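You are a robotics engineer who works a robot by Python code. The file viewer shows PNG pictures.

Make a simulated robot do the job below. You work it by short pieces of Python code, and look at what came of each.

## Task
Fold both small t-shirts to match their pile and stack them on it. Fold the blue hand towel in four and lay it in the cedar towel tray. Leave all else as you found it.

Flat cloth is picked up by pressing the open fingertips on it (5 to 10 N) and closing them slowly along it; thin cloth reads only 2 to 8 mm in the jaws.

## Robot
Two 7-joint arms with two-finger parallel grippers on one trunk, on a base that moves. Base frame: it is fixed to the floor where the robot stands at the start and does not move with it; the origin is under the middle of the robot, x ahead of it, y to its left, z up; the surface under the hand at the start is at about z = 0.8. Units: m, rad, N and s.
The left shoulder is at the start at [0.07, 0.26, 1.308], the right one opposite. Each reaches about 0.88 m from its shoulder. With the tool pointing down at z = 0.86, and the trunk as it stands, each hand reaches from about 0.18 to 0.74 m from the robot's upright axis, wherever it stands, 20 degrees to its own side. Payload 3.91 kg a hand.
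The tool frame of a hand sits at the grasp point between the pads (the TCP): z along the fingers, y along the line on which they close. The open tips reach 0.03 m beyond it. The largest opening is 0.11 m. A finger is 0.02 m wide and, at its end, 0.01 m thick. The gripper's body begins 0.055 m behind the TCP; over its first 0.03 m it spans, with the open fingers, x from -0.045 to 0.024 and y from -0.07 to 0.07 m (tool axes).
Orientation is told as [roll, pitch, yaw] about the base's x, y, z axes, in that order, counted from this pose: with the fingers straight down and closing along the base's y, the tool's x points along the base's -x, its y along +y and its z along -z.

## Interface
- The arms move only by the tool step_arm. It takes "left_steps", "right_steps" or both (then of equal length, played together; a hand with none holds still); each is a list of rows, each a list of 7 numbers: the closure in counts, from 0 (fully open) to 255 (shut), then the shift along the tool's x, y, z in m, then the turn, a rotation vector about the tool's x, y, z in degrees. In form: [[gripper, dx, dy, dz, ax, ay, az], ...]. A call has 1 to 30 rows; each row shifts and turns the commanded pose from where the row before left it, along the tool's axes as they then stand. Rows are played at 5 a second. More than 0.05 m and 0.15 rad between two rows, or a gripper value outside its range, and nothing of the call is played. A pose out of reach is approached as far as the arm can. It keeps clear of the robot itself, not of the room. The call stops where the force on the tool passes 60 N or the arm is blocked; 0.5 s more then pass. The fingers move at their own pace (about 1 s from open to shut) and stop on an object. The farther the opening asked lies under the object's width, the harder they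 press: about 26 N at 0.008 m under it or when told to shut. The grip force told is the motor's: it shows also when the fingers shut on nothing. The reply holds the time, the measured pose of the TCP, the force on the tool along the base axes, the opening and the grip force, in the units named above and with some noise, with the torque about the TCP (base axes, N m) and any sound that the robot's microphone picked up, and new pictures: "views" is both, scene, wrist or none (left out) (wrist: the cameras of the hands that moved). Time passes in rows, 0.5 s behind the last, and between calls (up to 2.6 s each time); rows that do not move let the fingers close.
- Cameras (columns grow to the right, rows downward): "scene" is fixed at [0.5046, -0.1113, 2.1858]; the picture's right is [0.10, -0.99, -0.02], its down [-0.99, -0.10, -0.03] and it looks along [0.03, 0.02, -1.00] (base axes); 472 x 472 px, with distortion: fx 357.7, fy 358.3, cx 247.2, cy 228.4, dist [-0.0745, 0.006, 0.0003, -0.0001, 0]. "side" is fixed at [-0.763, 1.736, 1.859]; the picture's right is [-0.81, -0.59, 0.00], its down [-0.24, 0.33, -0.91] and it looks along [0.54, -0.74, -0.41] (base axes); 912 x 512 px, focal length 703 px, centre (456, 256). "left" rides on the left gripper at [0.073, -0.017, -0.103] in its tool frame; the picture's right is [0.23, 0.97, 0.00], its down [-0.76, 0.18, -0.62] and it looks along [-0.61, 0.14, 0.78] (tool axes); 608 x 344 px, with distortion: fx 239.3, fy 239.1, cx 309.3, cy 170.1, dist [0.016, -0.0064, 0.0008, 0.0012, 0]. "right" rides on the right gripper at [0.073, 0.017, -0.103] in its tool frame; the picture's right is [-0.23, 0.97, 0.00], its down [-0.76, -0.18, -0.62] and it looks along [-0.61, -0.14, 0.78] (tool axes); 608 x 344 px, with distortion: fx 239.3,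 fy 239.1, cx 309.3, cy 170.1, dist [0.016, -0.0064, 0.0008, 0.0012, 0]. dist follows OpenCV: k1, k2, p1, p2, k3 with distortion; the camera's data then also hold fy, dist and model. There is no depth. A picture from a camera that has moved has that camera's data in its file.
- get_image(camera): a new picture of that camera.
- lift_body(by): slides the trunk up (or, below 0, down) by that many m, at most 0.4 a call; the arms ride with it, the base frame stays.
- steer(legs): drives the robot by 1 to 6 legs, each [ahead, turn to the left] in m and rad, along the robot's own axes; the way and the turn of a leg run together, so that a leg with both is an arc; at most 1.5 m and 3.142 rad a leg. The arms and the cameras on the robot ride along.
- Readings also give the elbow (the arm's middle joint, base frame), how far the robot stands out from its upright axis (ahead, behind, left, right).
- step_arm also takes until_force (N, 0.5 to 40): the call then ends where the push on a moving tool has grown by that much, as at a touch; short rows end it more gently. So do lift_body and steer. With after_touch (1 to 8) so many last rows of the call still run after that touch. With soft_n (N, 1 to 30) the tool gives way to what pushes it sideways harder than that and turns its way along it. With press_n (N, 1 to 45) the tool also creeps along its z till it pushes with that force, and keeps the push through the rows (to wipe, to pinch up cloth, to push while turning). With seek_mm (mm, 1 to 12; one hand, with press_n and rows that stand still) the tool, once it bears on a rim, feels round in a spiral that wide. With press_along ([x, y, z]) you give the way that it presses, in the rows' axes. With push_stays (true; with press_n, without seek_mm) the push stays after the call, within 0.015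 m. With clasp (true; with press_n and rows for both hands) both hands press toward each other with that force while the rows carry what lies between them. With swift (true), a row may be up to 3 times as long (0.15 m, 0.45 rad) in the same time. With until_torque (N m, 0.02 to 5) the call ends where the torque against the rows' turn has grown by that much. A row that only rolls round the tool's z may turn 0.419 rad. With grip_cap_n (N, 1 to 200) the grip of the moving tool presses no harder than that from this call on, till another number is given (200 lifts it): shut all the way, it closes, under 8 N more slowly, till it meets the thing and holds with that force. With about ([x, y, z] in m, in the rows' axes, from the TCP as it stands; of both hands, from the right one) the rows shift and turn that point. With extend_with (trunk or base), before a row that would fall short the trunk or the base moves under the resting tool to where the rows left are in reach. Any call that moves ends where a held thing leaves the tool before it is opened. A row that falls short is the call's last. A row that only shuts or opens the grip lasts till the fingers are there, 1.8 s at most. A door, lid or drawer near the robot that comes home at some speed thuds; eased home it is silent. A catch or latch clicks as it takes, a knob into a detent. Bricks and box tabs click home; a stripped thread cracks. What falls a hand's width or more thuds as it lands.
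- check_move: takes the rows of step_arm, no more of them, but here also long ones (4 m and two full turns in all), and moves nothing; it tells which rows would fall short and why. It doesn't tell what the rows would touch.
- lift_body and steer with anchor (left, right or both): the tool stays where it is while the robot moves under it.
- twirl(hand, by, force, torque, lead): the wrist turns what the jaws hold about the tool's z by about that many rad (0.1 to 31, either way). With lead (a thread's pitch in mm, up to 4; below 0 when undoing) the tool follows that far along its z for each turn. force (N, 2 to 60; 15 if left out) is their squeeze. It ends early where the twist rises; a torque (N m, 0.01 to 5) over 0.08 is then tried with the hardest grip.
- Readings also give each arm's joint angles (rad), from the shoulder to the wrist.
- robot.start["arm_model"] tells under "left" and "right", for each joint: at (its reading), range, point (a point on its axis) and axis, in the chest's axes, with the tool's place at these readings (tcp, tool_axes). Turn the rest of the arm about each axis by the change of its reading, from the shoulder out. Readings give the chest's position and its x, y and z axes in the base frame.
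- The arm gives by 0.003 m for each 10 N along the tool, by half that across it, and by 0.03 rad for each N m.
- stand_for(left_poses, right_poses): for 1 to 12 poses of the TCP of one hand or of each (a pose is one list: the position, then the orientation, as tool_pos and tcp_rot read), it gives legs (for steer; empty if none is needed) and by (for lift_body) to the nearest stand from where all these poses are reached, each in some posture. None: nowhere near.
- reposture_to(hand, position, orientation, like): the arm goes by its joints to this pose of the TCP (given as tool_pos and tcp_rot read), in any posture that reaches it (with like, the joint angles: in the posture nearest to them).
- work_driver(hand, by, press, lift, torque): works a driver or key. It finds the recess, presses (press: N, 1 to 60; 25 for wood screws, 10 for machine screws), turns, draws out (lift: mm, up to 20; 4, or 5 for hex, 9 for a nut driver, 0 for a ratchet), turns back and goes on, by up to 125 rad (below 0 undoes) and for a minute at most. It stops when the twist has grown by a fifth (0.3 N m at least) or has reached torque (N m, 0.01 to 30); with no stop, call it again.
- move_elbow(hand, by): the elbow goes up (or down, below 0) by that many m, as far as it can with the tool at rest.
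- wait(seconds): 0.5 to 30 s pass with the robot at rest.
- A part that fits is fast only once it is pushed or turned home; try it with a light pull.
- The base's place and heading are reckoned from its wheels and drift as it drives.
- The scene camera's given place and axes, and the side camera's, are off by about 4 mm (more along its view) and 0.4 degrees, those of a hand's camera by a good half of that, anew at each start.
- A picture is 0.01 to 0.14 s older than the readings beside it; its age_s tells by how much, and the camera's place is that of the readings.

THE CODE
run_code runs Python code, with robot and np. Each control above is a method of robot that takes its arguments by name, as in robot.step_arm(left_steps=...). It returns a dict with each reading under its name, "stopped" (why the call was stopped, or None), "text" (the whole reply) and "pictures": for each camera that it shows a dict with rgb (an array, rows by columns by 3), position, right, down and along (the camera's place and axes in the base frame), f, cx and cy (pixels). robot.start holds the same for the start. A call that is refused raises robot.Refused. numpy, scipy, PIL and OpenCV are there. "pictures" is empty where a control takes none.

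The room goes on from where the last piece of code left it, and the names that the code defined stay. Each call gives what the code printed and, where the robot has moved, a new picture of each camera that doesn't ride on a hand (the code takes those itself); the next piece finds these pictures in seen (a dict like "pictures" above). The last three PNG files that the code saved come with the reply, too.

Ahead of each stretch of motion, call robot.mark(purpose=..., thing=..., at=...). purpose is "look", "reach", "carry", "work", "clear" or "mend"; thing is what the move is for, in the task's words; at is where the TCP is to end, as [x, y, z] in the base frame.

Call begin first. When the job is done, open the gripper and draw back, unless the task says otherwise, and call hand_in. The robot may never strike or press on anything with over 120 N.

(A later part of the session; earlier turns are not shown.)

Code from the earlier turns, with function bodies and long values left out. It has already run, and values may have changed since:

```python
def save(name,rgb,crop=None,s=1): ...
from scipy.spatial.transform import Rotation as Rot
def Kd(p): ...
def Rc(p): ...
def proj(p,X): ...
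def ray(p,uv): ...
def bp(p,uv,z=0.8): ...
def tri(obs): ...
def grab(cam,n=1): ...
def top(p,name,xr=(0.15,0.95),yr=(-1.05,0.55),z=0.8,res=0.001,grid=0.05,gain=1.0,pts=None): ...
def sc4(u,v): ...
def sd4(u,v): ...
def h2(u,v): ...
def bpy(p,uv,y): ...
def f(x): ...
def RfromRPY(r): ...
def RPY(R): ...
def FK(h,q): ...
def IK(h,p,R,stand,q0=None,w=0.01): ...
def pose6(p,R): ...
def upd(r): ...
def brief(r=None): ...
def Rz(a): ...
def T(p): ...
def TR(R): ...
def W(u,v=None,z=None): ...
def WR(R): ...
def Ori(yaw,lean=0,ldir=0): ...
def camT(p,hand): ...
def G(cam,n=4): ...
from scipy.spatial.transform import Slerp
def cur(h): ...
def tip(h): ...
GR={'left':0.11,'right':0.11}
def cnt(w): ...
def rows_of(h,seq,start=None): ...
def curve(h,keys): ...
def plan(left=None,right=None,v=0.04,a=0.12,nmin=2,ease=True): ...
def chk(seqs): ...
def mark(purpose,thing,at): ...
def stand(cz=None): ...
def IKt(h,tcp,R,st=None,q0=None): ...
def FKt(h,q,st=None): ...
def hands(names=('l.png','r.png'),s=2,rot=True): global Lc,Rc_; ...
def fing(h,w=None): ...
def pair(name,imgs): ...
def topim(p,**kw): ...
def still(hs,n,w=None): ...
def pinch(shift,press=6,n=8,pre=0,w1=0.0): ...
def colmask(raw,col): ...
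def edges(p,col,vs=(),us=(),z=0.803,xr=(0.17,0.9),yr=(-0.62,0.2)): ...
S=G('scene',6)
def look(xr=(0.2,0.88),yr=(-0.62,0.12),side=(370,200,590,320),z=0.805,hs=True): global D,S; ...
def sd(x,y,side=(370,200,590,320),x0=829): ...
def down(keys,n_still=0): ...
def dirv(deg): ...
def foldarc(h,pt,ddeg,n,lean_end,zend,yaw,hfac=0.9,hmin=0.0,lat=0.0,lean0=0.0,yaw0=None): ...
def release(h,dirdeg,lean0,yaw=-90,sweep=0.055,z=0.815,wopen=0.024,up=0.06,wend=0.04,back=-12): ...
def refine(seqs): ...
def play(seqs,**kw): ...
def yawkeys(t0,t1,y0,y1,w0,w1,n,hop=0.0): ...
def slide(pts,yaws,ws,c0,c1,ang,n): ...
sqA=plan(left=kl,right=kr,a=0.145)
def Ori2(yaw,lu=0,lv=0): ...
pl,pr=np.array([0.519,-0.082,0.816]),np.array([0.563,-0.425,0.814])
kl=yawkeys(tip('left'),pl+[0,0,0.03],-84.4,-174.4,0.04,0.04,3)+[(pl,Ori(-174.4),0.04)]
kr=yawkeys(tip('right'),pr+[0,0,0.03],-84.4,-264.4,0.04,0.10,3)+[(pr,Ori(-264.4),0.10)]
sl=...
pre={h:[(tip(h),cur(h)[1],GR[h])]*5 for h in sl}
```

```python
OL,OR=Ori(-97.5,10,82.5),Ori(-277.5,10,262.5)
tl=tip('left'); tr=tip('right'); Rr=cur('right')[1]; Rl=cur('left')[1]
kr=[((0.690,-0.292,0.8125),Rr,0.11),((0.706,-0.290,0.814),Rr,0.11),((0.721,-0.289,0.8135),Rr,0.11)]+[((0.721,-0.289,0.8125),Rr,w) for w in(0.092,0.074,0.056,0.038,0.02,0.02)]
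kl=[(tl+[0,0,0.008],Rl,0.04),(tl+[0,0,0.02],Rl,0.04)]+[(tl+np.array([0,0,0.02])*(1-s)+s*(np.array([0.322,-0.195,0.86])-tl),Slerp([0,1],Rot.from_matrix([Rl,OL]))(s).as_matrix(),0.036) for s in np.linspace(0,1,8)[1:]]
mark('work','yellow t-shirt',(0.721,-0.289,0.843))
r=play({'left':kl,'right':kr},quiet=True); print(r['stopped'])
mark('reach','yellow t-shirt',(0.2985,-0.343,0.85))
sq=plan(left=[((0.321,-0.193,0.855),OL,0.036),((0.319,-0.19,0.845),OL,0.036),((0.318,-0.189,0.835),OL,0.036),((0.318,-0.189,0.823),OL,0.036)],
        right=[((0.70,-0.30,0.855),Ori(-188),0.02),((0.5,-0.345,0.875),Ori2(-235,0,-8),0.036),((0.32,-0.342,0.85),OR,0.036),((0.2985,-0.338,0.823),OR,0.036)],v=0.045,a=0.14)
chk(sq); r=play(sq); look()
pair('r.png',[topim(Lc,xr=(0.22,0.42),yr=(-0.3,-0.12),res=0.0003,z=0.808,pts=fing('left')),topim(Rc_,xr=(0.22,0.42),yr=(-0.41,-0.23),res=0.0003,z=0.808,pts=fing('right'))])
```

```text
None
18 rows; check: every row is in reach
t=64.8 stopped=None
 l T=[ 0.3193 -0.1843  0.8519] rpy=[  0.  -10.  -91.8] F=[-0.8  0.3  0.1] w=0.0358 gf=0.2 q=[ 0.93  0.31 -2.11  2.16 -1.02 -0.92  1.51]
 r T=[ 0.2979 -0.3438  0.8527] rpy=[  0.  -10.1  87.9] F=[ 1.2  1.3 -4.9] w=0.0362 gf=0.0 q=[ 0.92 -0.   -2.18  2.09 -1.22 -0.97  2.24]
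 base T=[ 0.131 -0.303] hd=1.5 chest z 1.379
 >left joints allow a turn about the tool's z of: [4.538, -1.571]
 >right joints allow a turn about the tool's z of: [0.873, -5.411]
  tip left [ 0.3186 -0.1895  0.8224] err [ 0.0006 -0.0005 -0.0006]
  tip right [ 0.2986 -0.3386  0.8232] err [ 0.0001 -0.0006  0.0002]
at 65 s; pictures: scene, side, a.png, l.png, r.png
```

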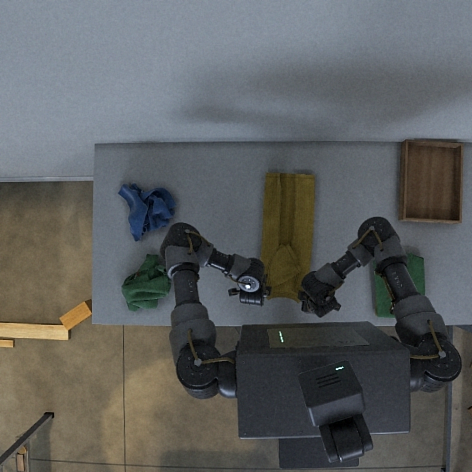

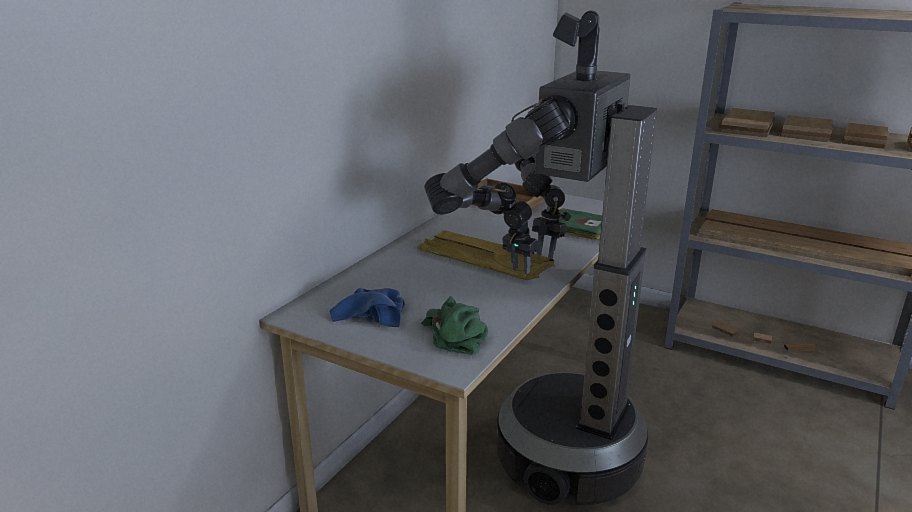

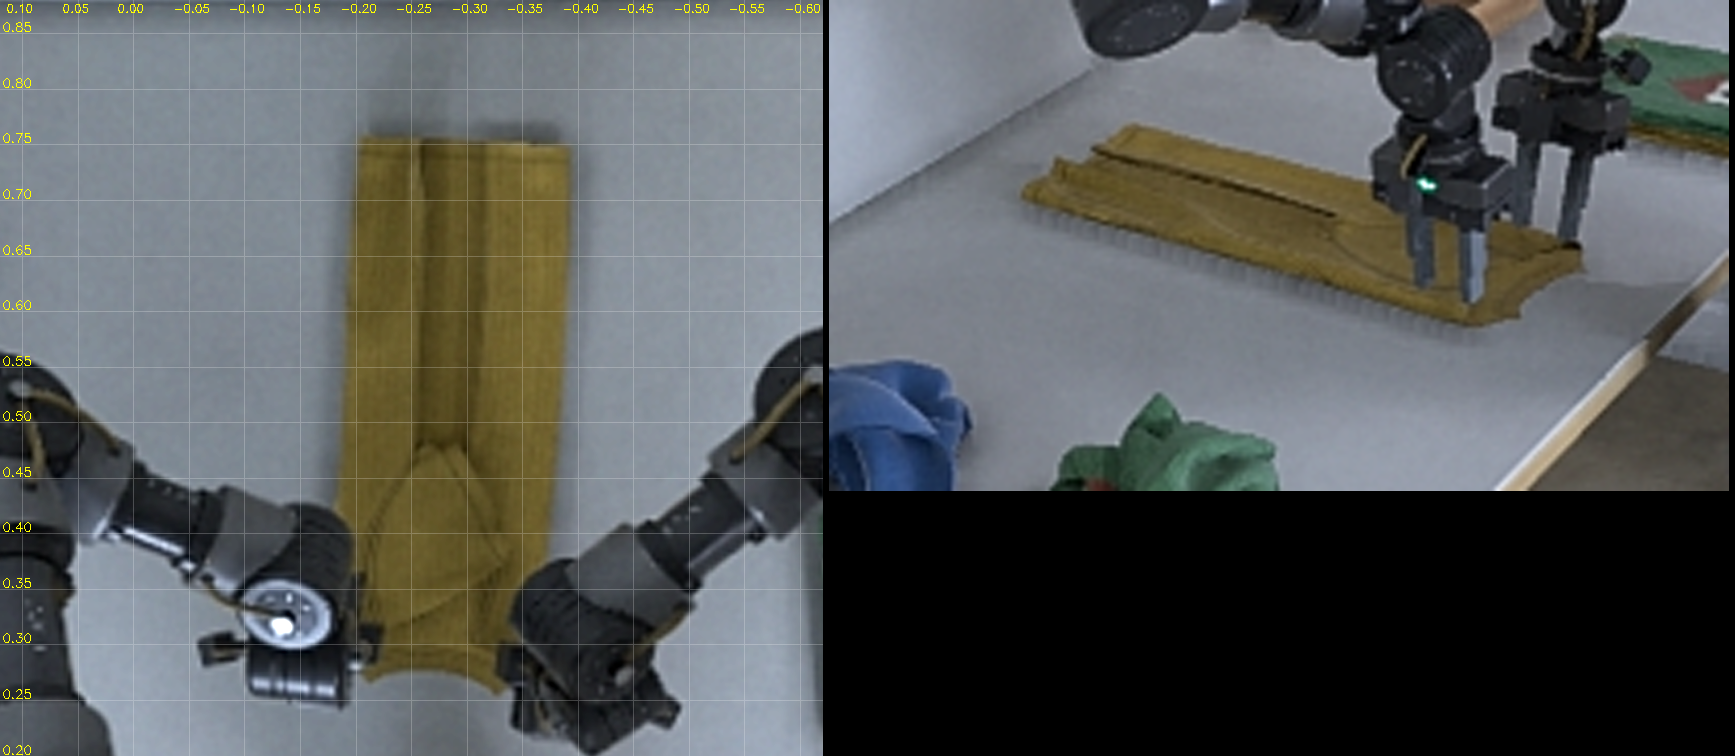

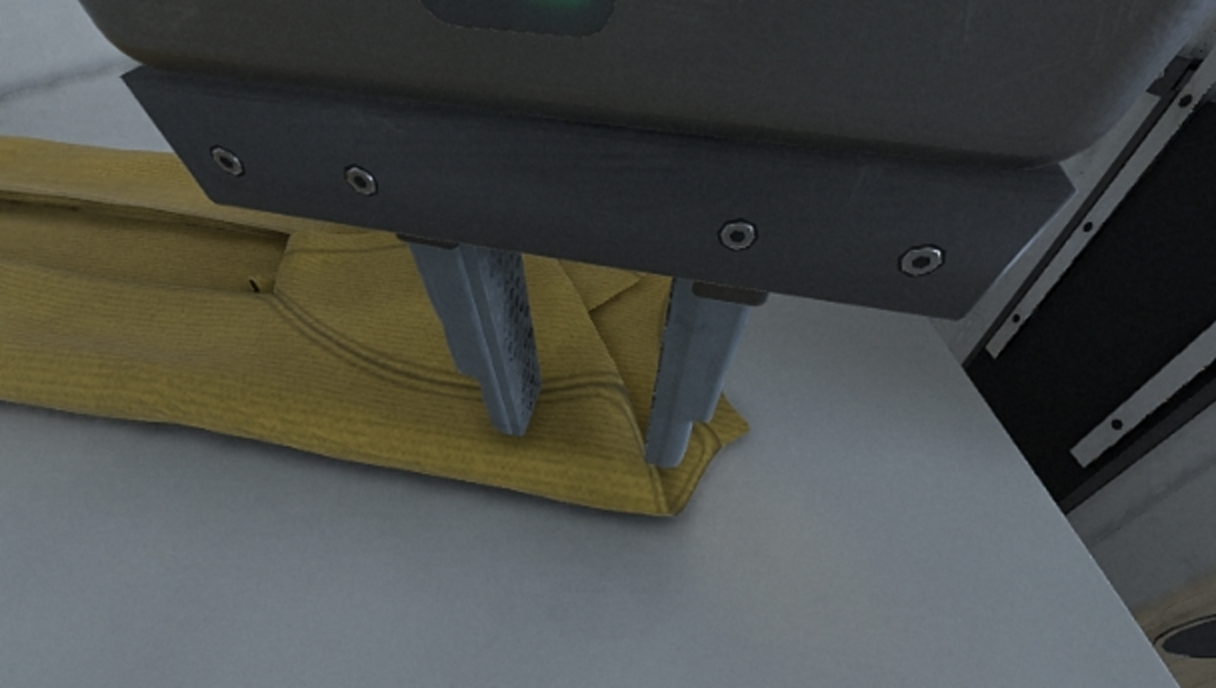

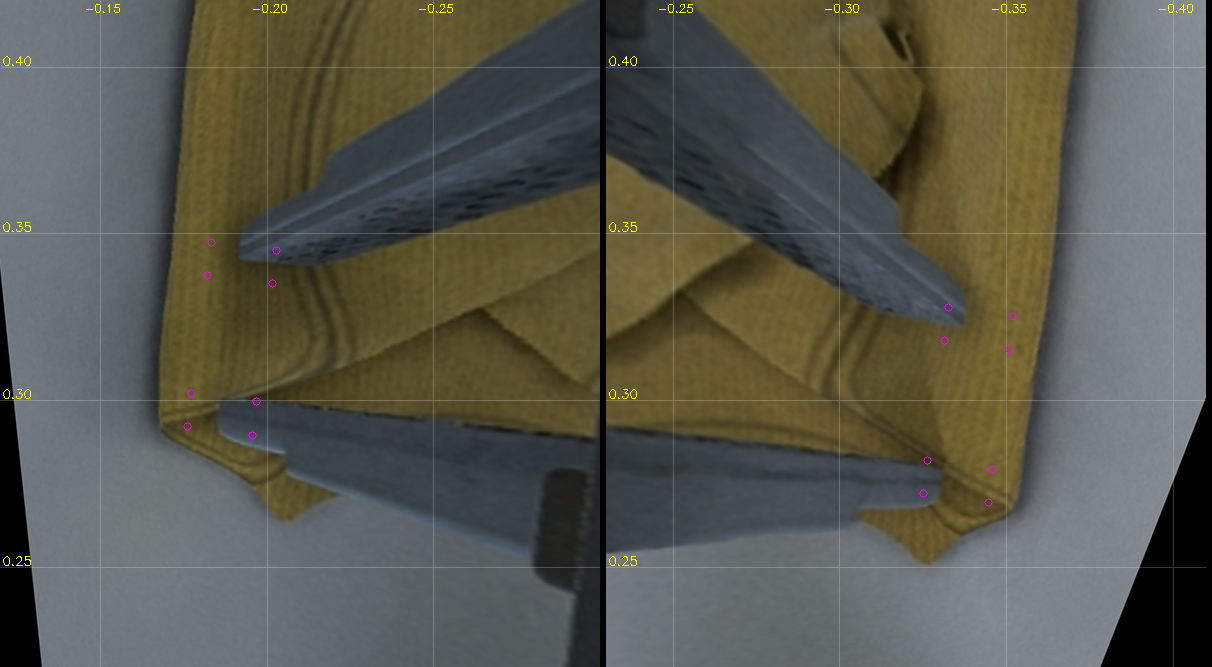

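```python
mark('reach','yellow t-shirt',(0.338,-0.187,0.835))
r=play(plan(left=[((0.321,-0.1905,0.811),OL,0.036)],right=[((0.3015,-0.336,0.811),OR,0.036)],v=0.02),quiet=True)
r=pinch({'left':0.017*dirv(-7.5),'right':0.017*dirv(-7.5)},pre=6,n=7,press=5)
look()
```

```text
t=68.9 stopped=None
 l T=[ 0.3368 -0.1886  0.8353] rpy=[ -0.3 -10.1 -91.8] F=[-2.7 -0.1  6.7] w=0.0058 gf=5.3 q=[ 0.92  0.34 -2.08  2.07 -0.94 -0.86  1.37]
 r T=[ 0.3159 -0.3409  0.8347] rpy=[  0.2 -10.1  88.4] F=[-1.6  1.3  5.6] w=0.0056 gf=5.0 q=[ 0.91  0.06 -2.16  2.01 -1.07 -0.94  2.  ]
 base T=[ 0.131 -0.303] hd=1.5 chest z 1.379
 >left joints allow a turn about the tool's z of: [4.538, -1.745]
 >right joints allow a turn about the tool's z of: [1.222, -5.061]
[array([ 0.336 , -0.1938,  0.8058]), array([ 0.3165, -0.3357,  0.8052])]
at 69 s; pictures: scene, side, a.png, l.png, r.png
```

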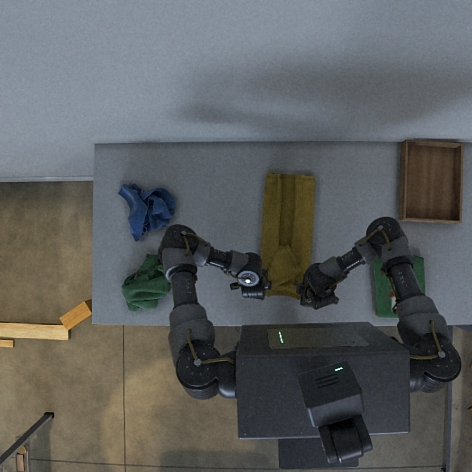

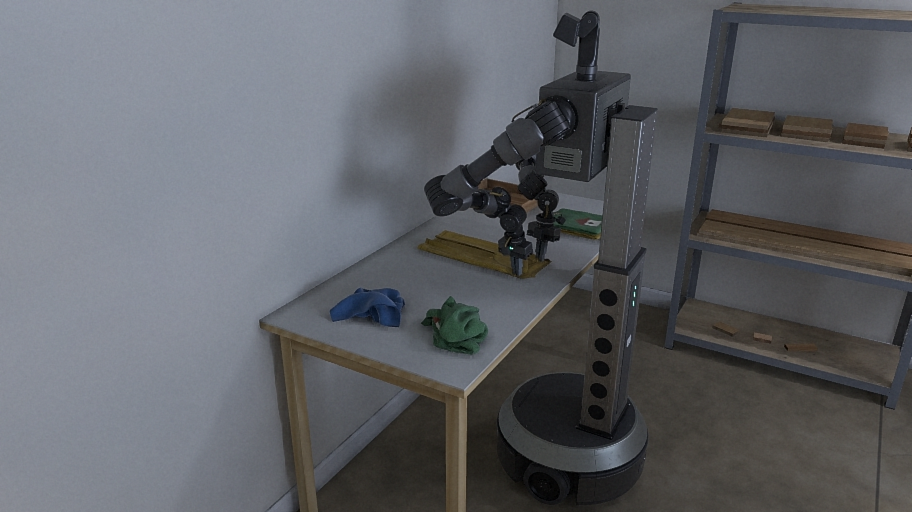

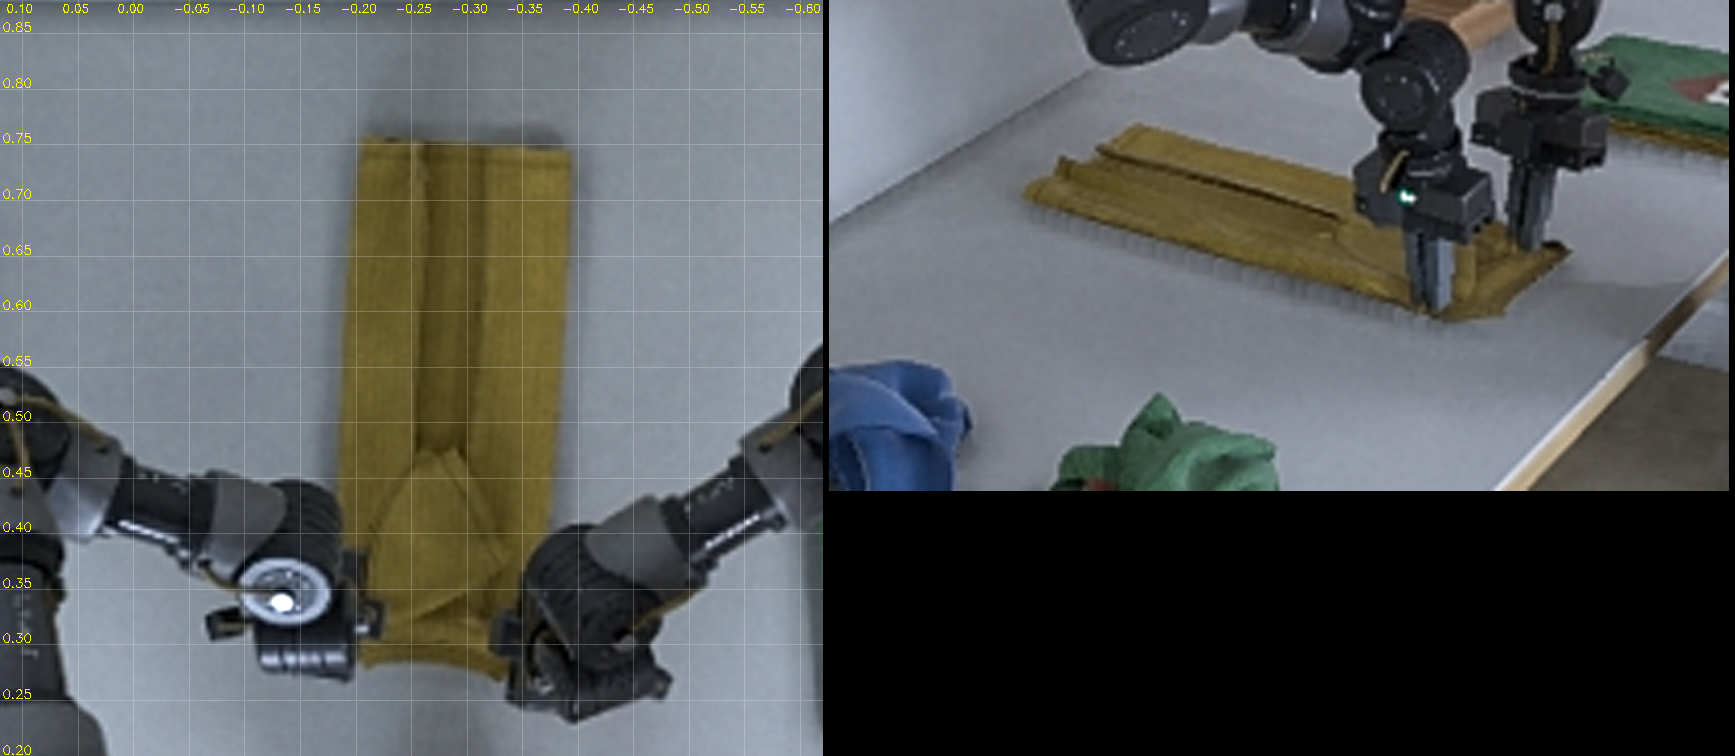

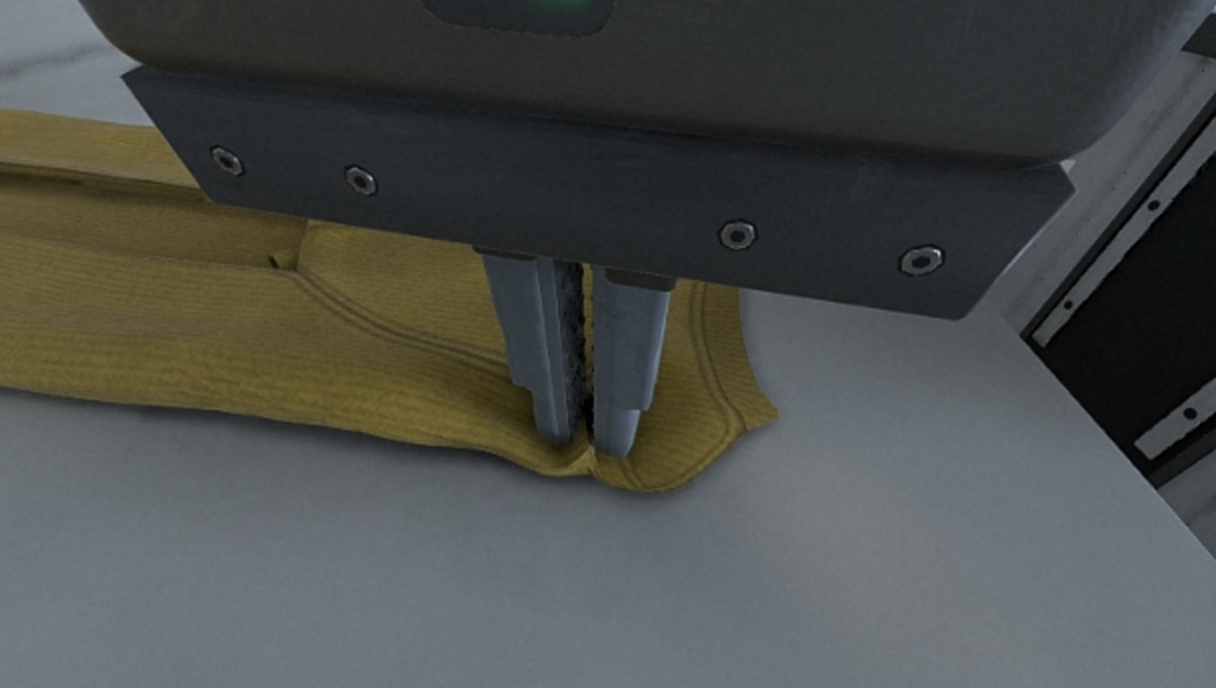

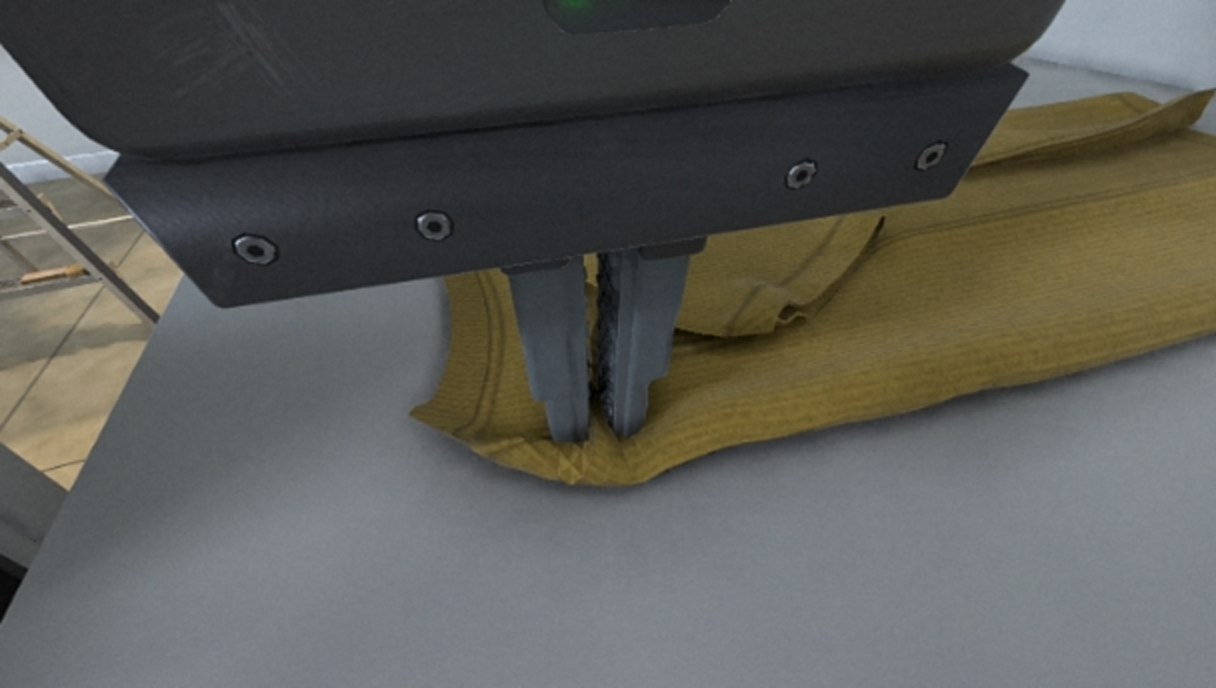

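```python
def two(c,ang,half,lu=0,lo=10,w=0.0):
    """both hands side by side about c, facing ang; wrists tipped outward by lo and forward by lu"""
    l=dirv(ang+90); c=np.array(c,float); Rg=Rz(np.radians(ang))
    return (c+l*half,Rg@Ori2(-90,lu,lo),w),(c-l*half,Rg@Ori2(-270,lu,-lo),w)
def twoplan(keys,**kw):
    ks=[two(*k) for k in keys]; return plan(left=[k[0] for k in ks],right=[k[1] for k in ks],**kw)
def twoseq(keys):
    ks=[two(*k) for k in keys]; return {'left':[k[0] for k in ks],'right':[k[1] for k in ks]}
c0=(tip('left')+tip('right'))/2; hf=np.linalg.norm(tip('left')-tip('right'))/2; print(c0,hf)
up=[((0.333,-0.266,0.86),-6.5,hf,0,10),((0.355,-0.270,0.95),-4.5,hf,6,11),((0.41,-0.275,1.0),-3.5,hf,15,13)]
rest=[((0.5,-0.28,0.96),-3.5,hf,28,15),((0.57,-0.285,0.88),-3.5,hf,38,15),((0.60,-0.287,0.835),-3.5,hf,42,15),((0.68,-0.29,0.825),-3.5,hf,0,10)]
chk(twoseq(up+rest))
```

```text
[ 0.32623782 -0.26473718  0.80546369] 0.07165085429213845
7 rows; check: left hand would fall short: row 6, 7 (row 6: joint 3 at its end (1 is at the shoulder); short by 0.037 m and 0.052 rad; another posture of the arm reaches the last pose; with extend_with the robot looks for a place from which the rows are in reach)
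right hand would fall short: row 6 (row 6: joint 3 at its end (1 is at the shoulder); short by 0.007 m and 0.017 rad; another posture of the arm reaches the last pose; with extend_with the robot looks for a place from which the rows are in reach)
at 69 s; pictures: scene, side
```

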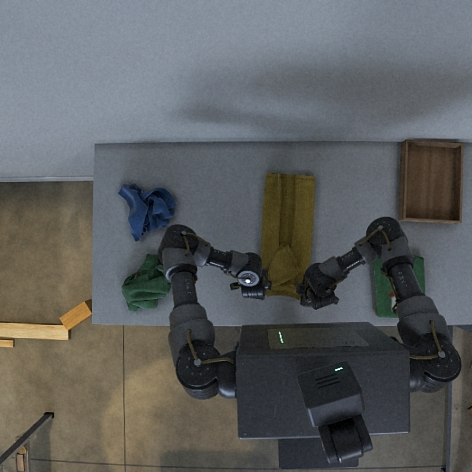

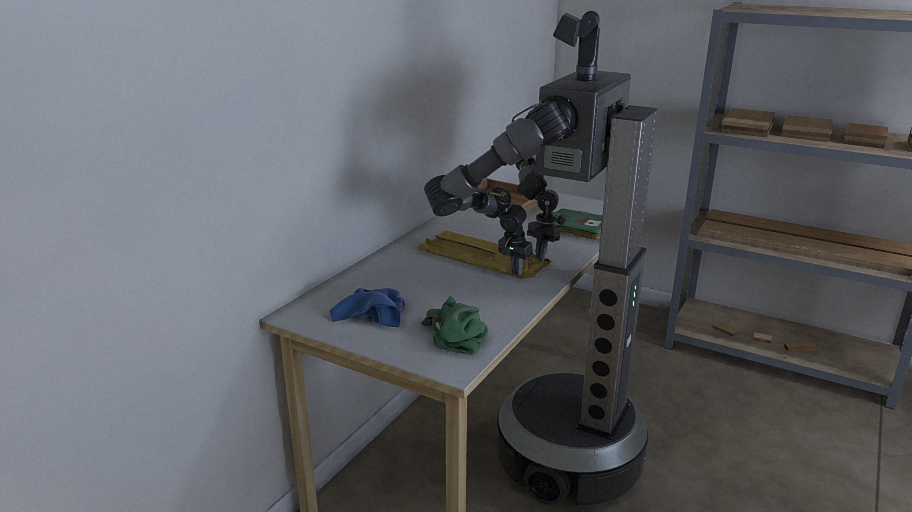

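```python
mark('work','yellow t-shirt',(0.42,-0.2,1.03))
r=play(twoplan(up,v=0.028)); look()
```

```text
t=72.0 stopped=None
 l T=[ 0.4237 -0.1975  1.0262] rpy=[-15.1 -12.8 -86.4] F=[-0.9  0.4 -0.2] w=0.0050 gf=3.4 q=[ 1.43  0.37 -1.82  2.28 -1.14 -0.09  1.75]
 r T=[ 0.4147 -0.3534  1.0263] rpy=[ 15.4 -13.   90.3] F=[ 0.9  1.2 -5.5] w=0.0050 gf=3.0 q=[ 1.41  0.28 -1.83  2.29 -1.11 -0.19  2.02]
 base T=[ 0.131 -0.303] hd=1.5 chest z 1.378
 >left joints allow a turn about the tool's z of: [4.712, -1.222]
 >right joints allow a turn about the tool's z of: [0.873, -4.887]
  tip left [ 0.4156 -0.2037  0.998 ] err [ 0.0012 -0.0002 -0.002 ]
  tip right [ 0.4074 -0.3462  0.9981] err [ 0.0018  0.0003 -0.0019]
at 72 s; pictures: scene, side, a.png, l.png, r.png
```

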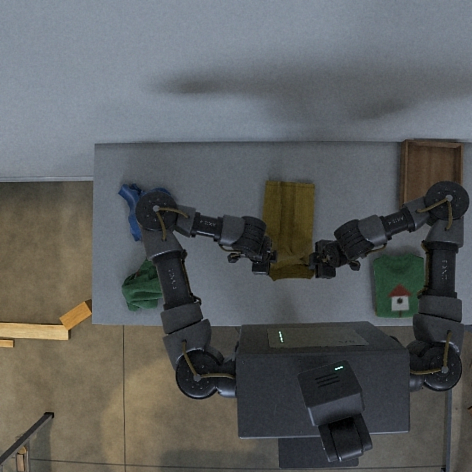

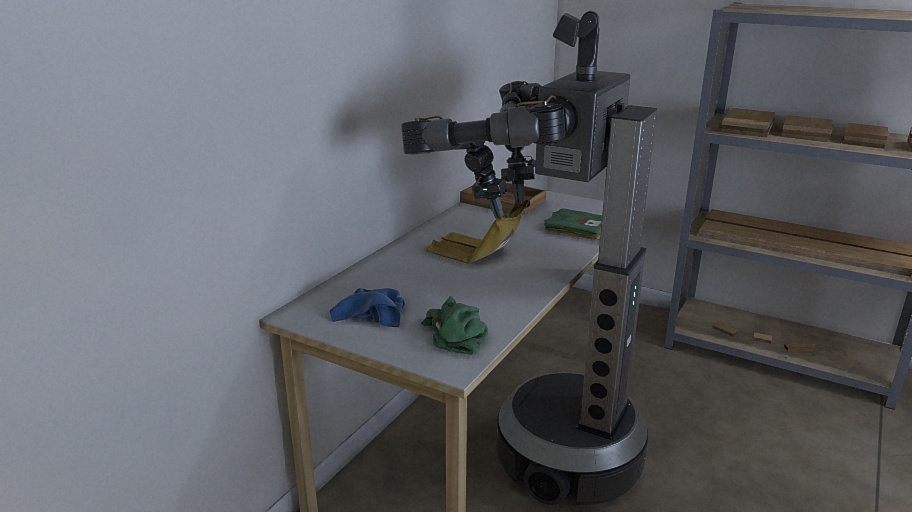

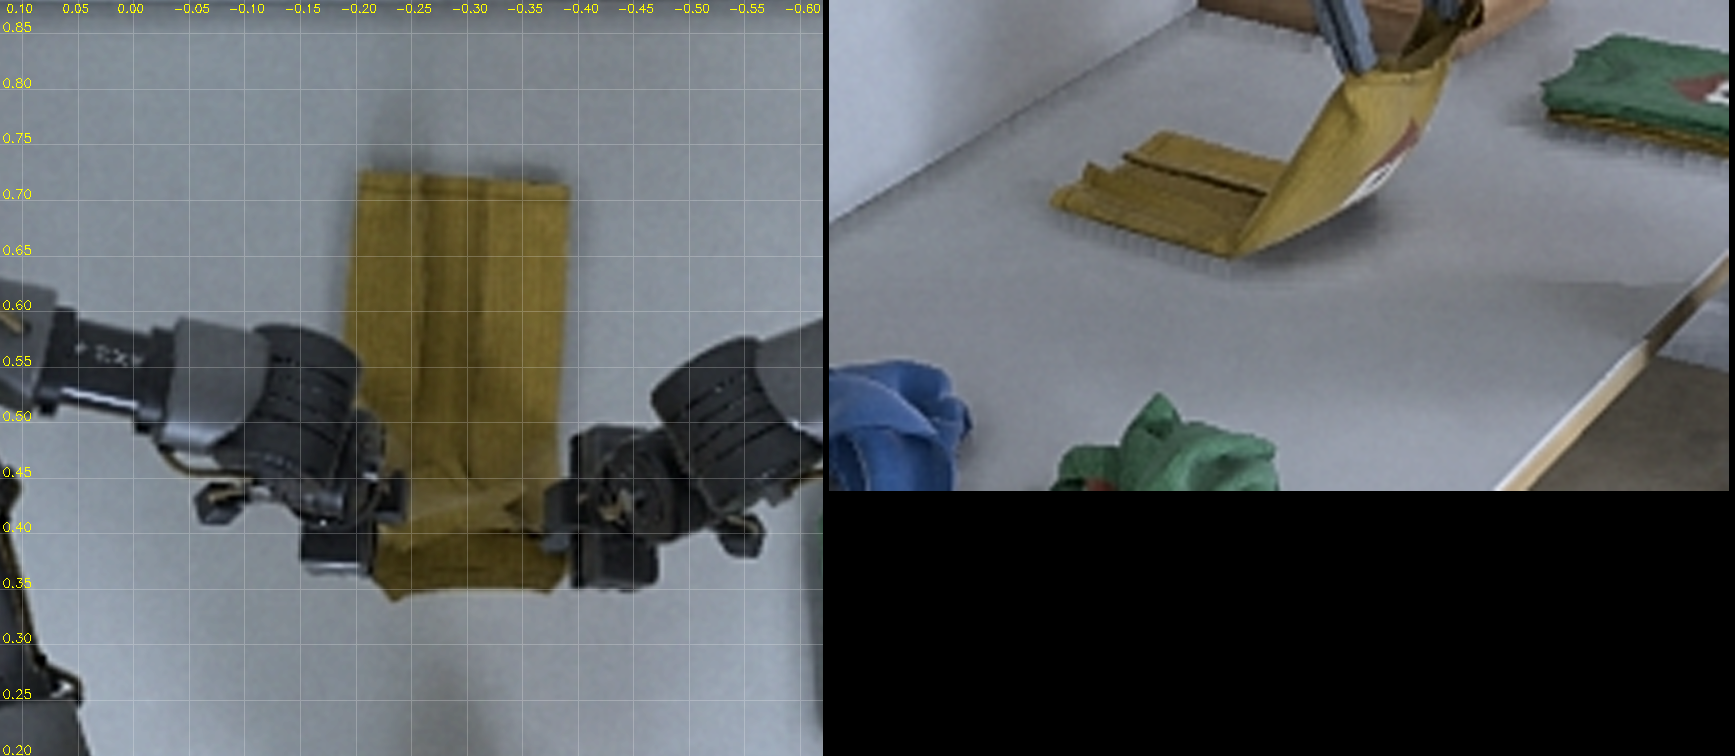

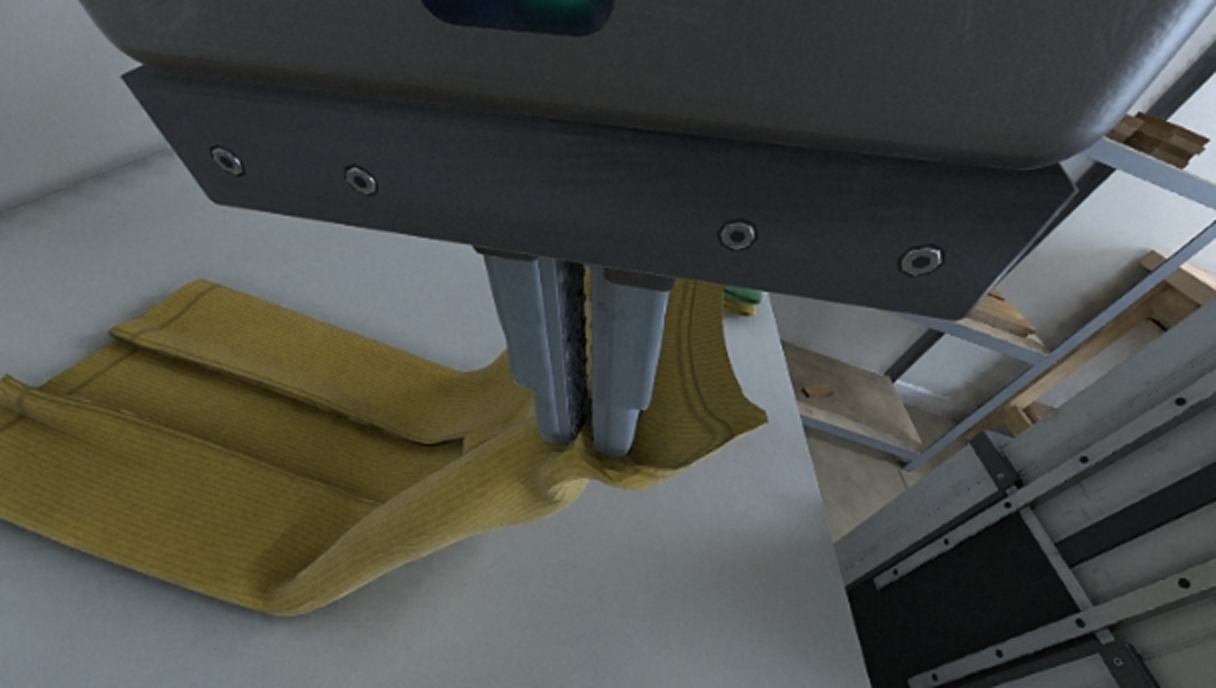

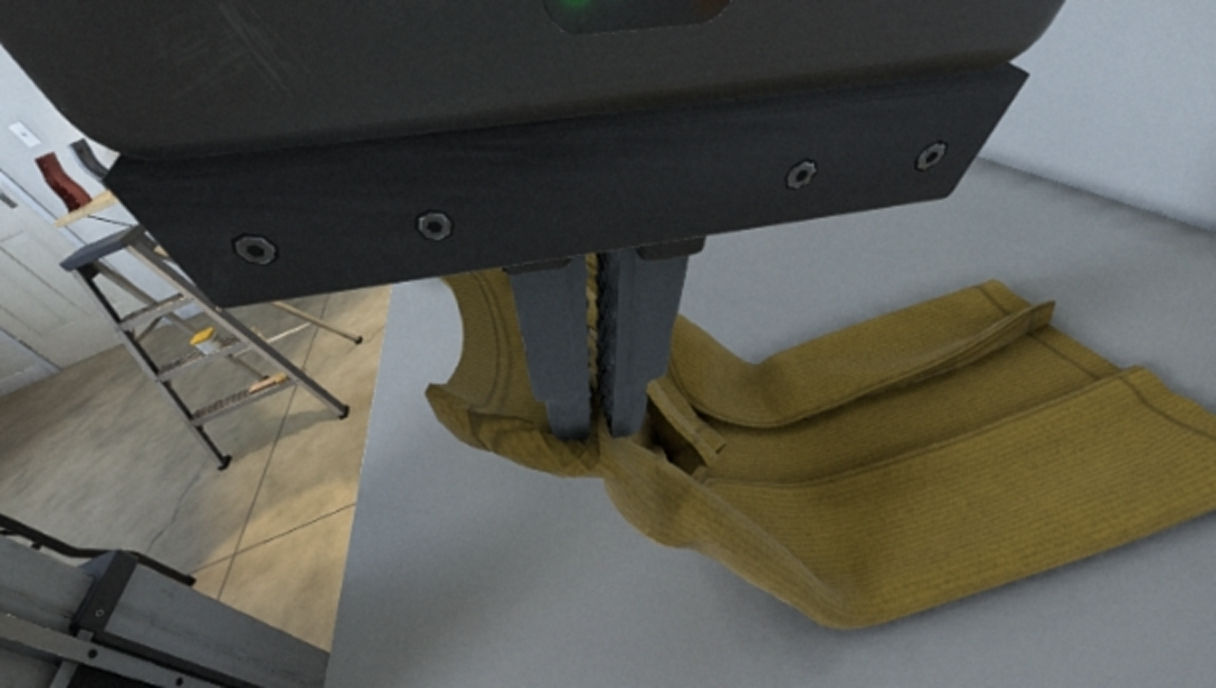

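```python
rest=[((0.43,-0.277,0.975),-3.5,hf,15,13),((0.49,-0.281,0.978),-3.5,hf,19,13),((0.56,-0.285,0.96),-3.5,hf,22,13),((0.625,-0.289,0.912),-3.5,hf,22,12),((0.658,-0.291,0.862),-3.5,hf,21,11),((0.666,-0.2915,0.838),-3.5,hf,20,10)]
sq=twoplan(rest,v=0.024); c=chk(sq)
if 'every row' in c['text']:
    mark('work','yellow t-shirt',(0.68,-0.22,0.866)); r=play(sq); look()
```

```text
16 rows; check: every row is in reach
t=75.9 stopped=None
 l T=[ 0.6804 -0.2147  0.8649] rpy=[-20.1  -9.9 -85.8] F=[-0.8  0.3  0.1] w=0.0050 gf=3.5 q=[ 1.21 -0.23 -2.54  0.38 -0.89  0.96  0.88]
 r T=[ 0.6721 -0.3689  0.8657] rpy=[19.8 -9.8 90.7] F=[ 1.4  1.5 -5.1] w=0.0050 gf=3.2 q=[ 1.25 -0.06 -2.18  0.66 -1.    0.61  0.96]
 base T=[ 0.131 -0.303] hd=1.5 chest z 1.379
 >left joints allow a turn about the tool's z of: [4.014, -2.094]
 >right joints allow a turn about the tool's z of: [2.269, -4.363]
  tip left [ 0.67   -0.2193  0.8371] err [-0.0004  0.0007 -0.0009]
  tip right [ 0.6624 -0.3632  0.8379] err [ 0.0007 -0.0002 -0.0001]
at 76 s; pictures: scene, side, a.png, l.png, r.png
```

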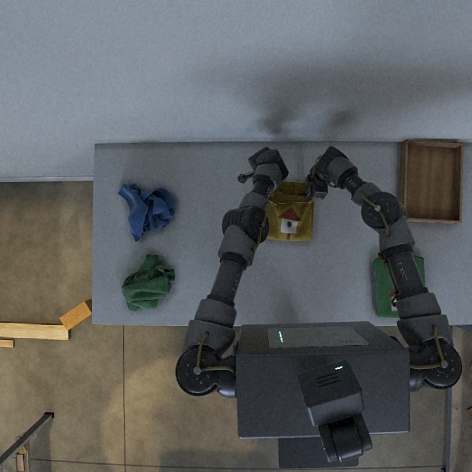

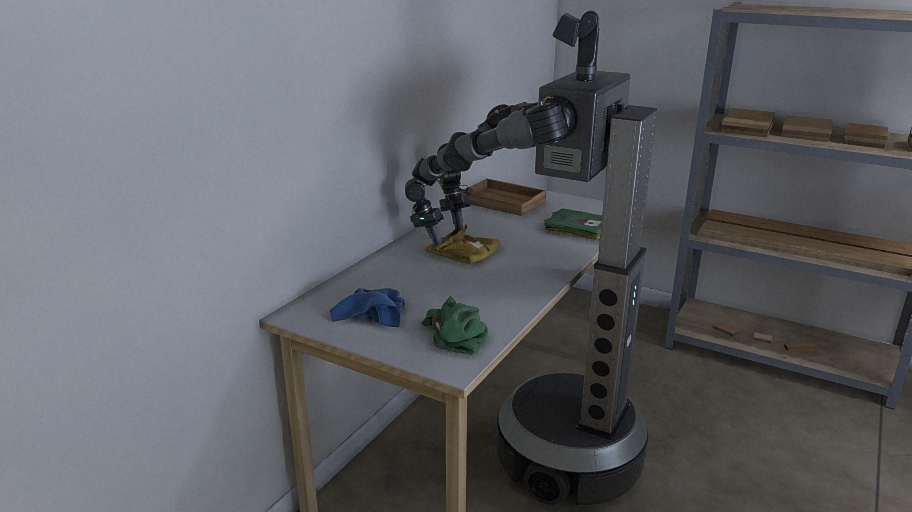

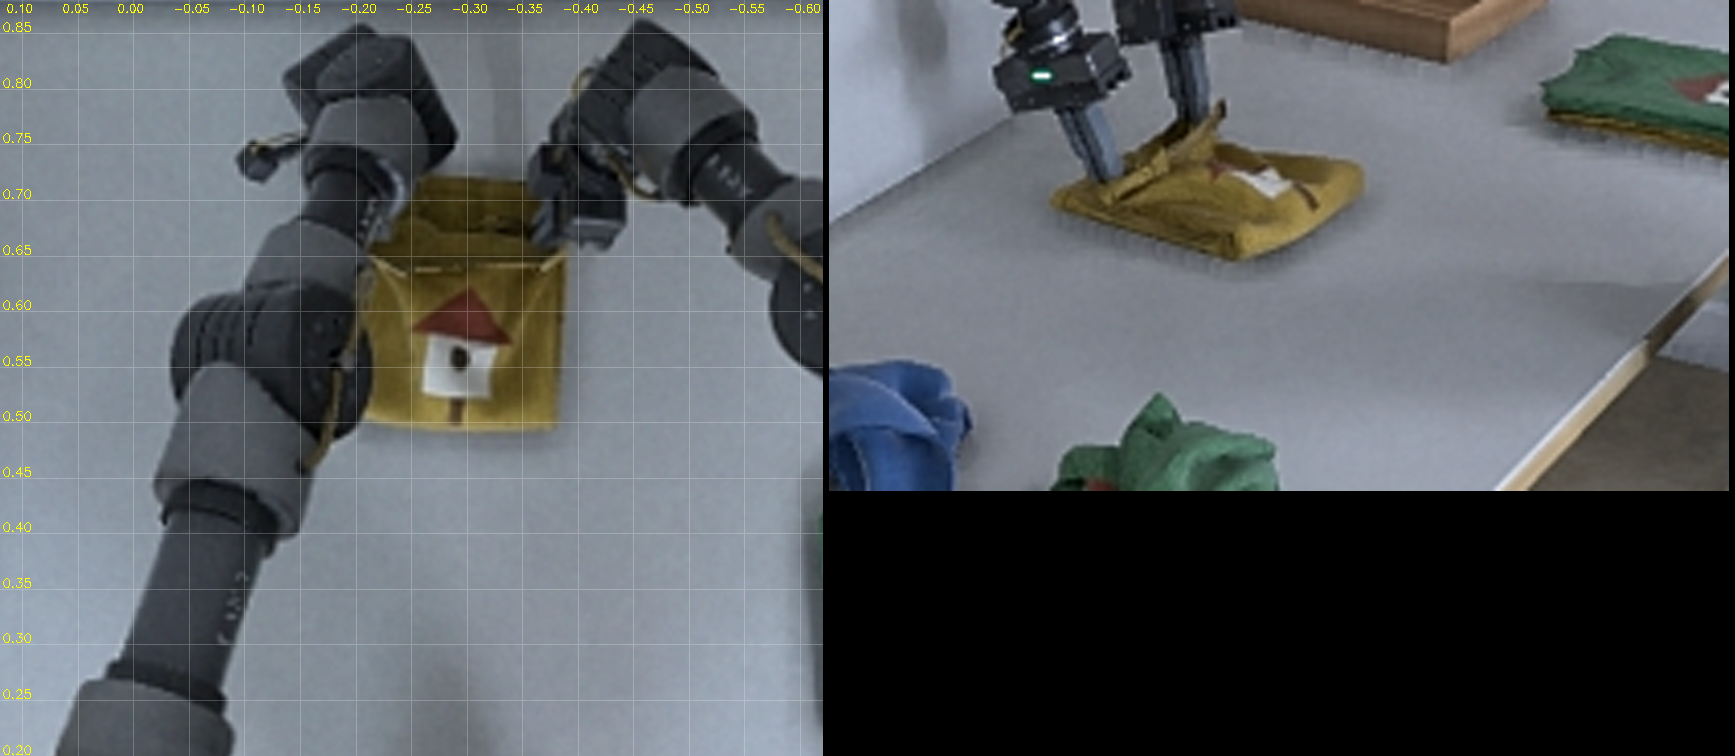

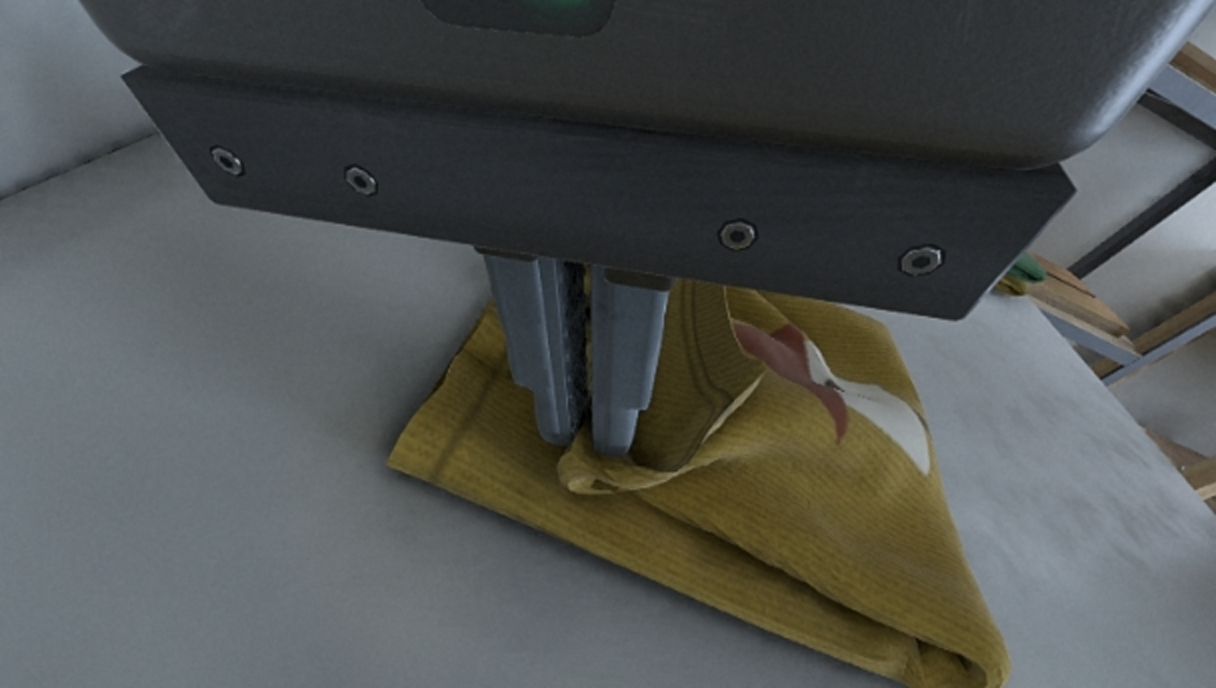

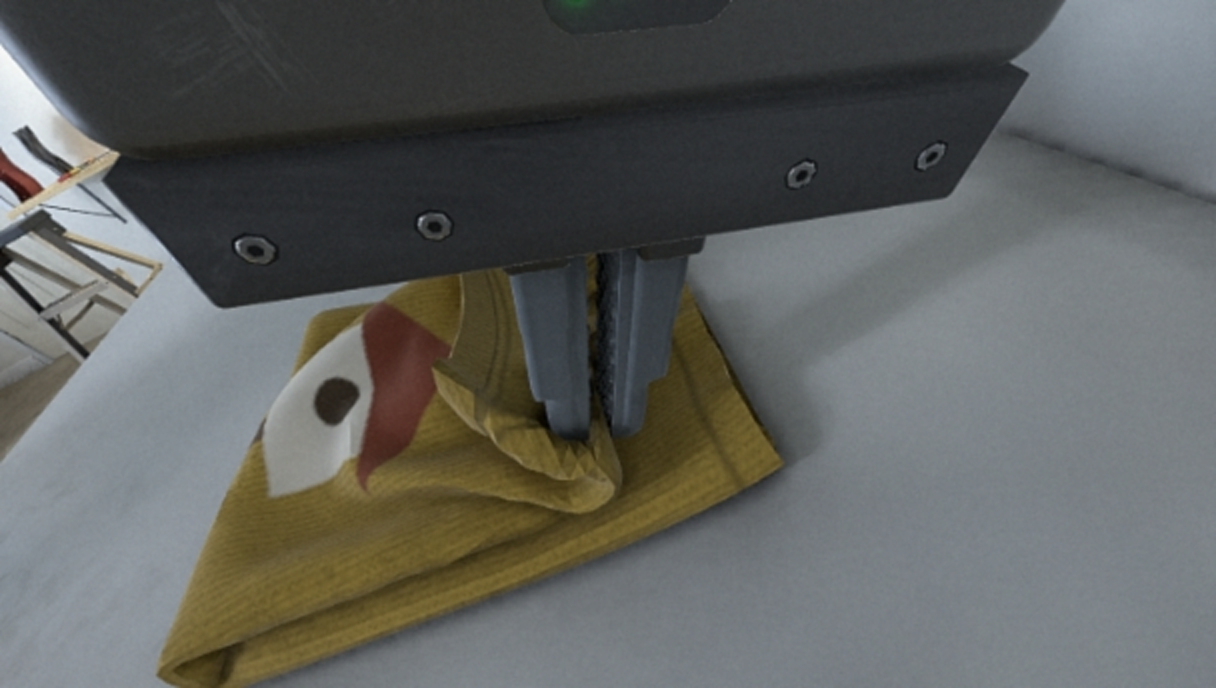

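```python
cc=(tip('left')+tip('right'))/2; e=dirv(-3.5)
ks=[]
for s,w,lu,z in [(0,0.012,14,0.836),(0.001,0.02,8,0.832),(0.006,0.024,2,0.829),(0.016,0.024,-4,0.827),(0.028,0.024,-9,0.826),(0.04,0.024,-12,0.825),(0.052,0.024,-12,0.824),(0.06,0.024,-12,0.826),(0.062,0.024,-10,0.845),(0.05,0.024,-6,0.875),(0.03,0.024,-3,0.895)]:
    c=cc+e*(s+w/2); c[2]=z; ks.append((c,-3.5,hf,lu,10,w))
sq=twoseq(ks); c=chk(sq)
if 'every row' in c['text']:
    mark('clear','yellow t-shirt',sq['left'][-1][0]+[0,0,0.03]); r=play(sq); look()
```

```text
11 rows; check: every row is in reach
t=79.2 stopped=None
 l T=[ 0.7106 -0.2181  0.9254] rpy=[  2.9  -9.9 -87.9] F=[-0.7  0.2  0.3] w=0.0239 gf=0.1 q=[ 1.36  0.13 -1.92  1.14 -0.97  0.02  0.95]
 r T=[ 0.7022 -0.3702  0.9246] rpy=[-3.  -9.5 92.6] F=[ 0.8  1.7 -4.8] w=0.0241 gf=0.1 q=[ 1.39  0.18 -2.    1.28 -0.91 -0.03  1.2 ]
 base T=[ 0.131 -0.303] hd=1.5 chest z 1.378
 >left joints allow a turn about the tool's z of: [4.363, -2.618]
 >right joints allow a turn about the tool's z of: [2.094, -4.538]
  tip left [ 0.7118 -0.2234  0.8959] err [-0.0007 -0.0011  0.0009]
  tip right [ 0.704  -0.3653  0.8951] err [0.0003 0.     0.0001]
at 79 s; pictures: scene, side, a.png, l.png, r.png
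```

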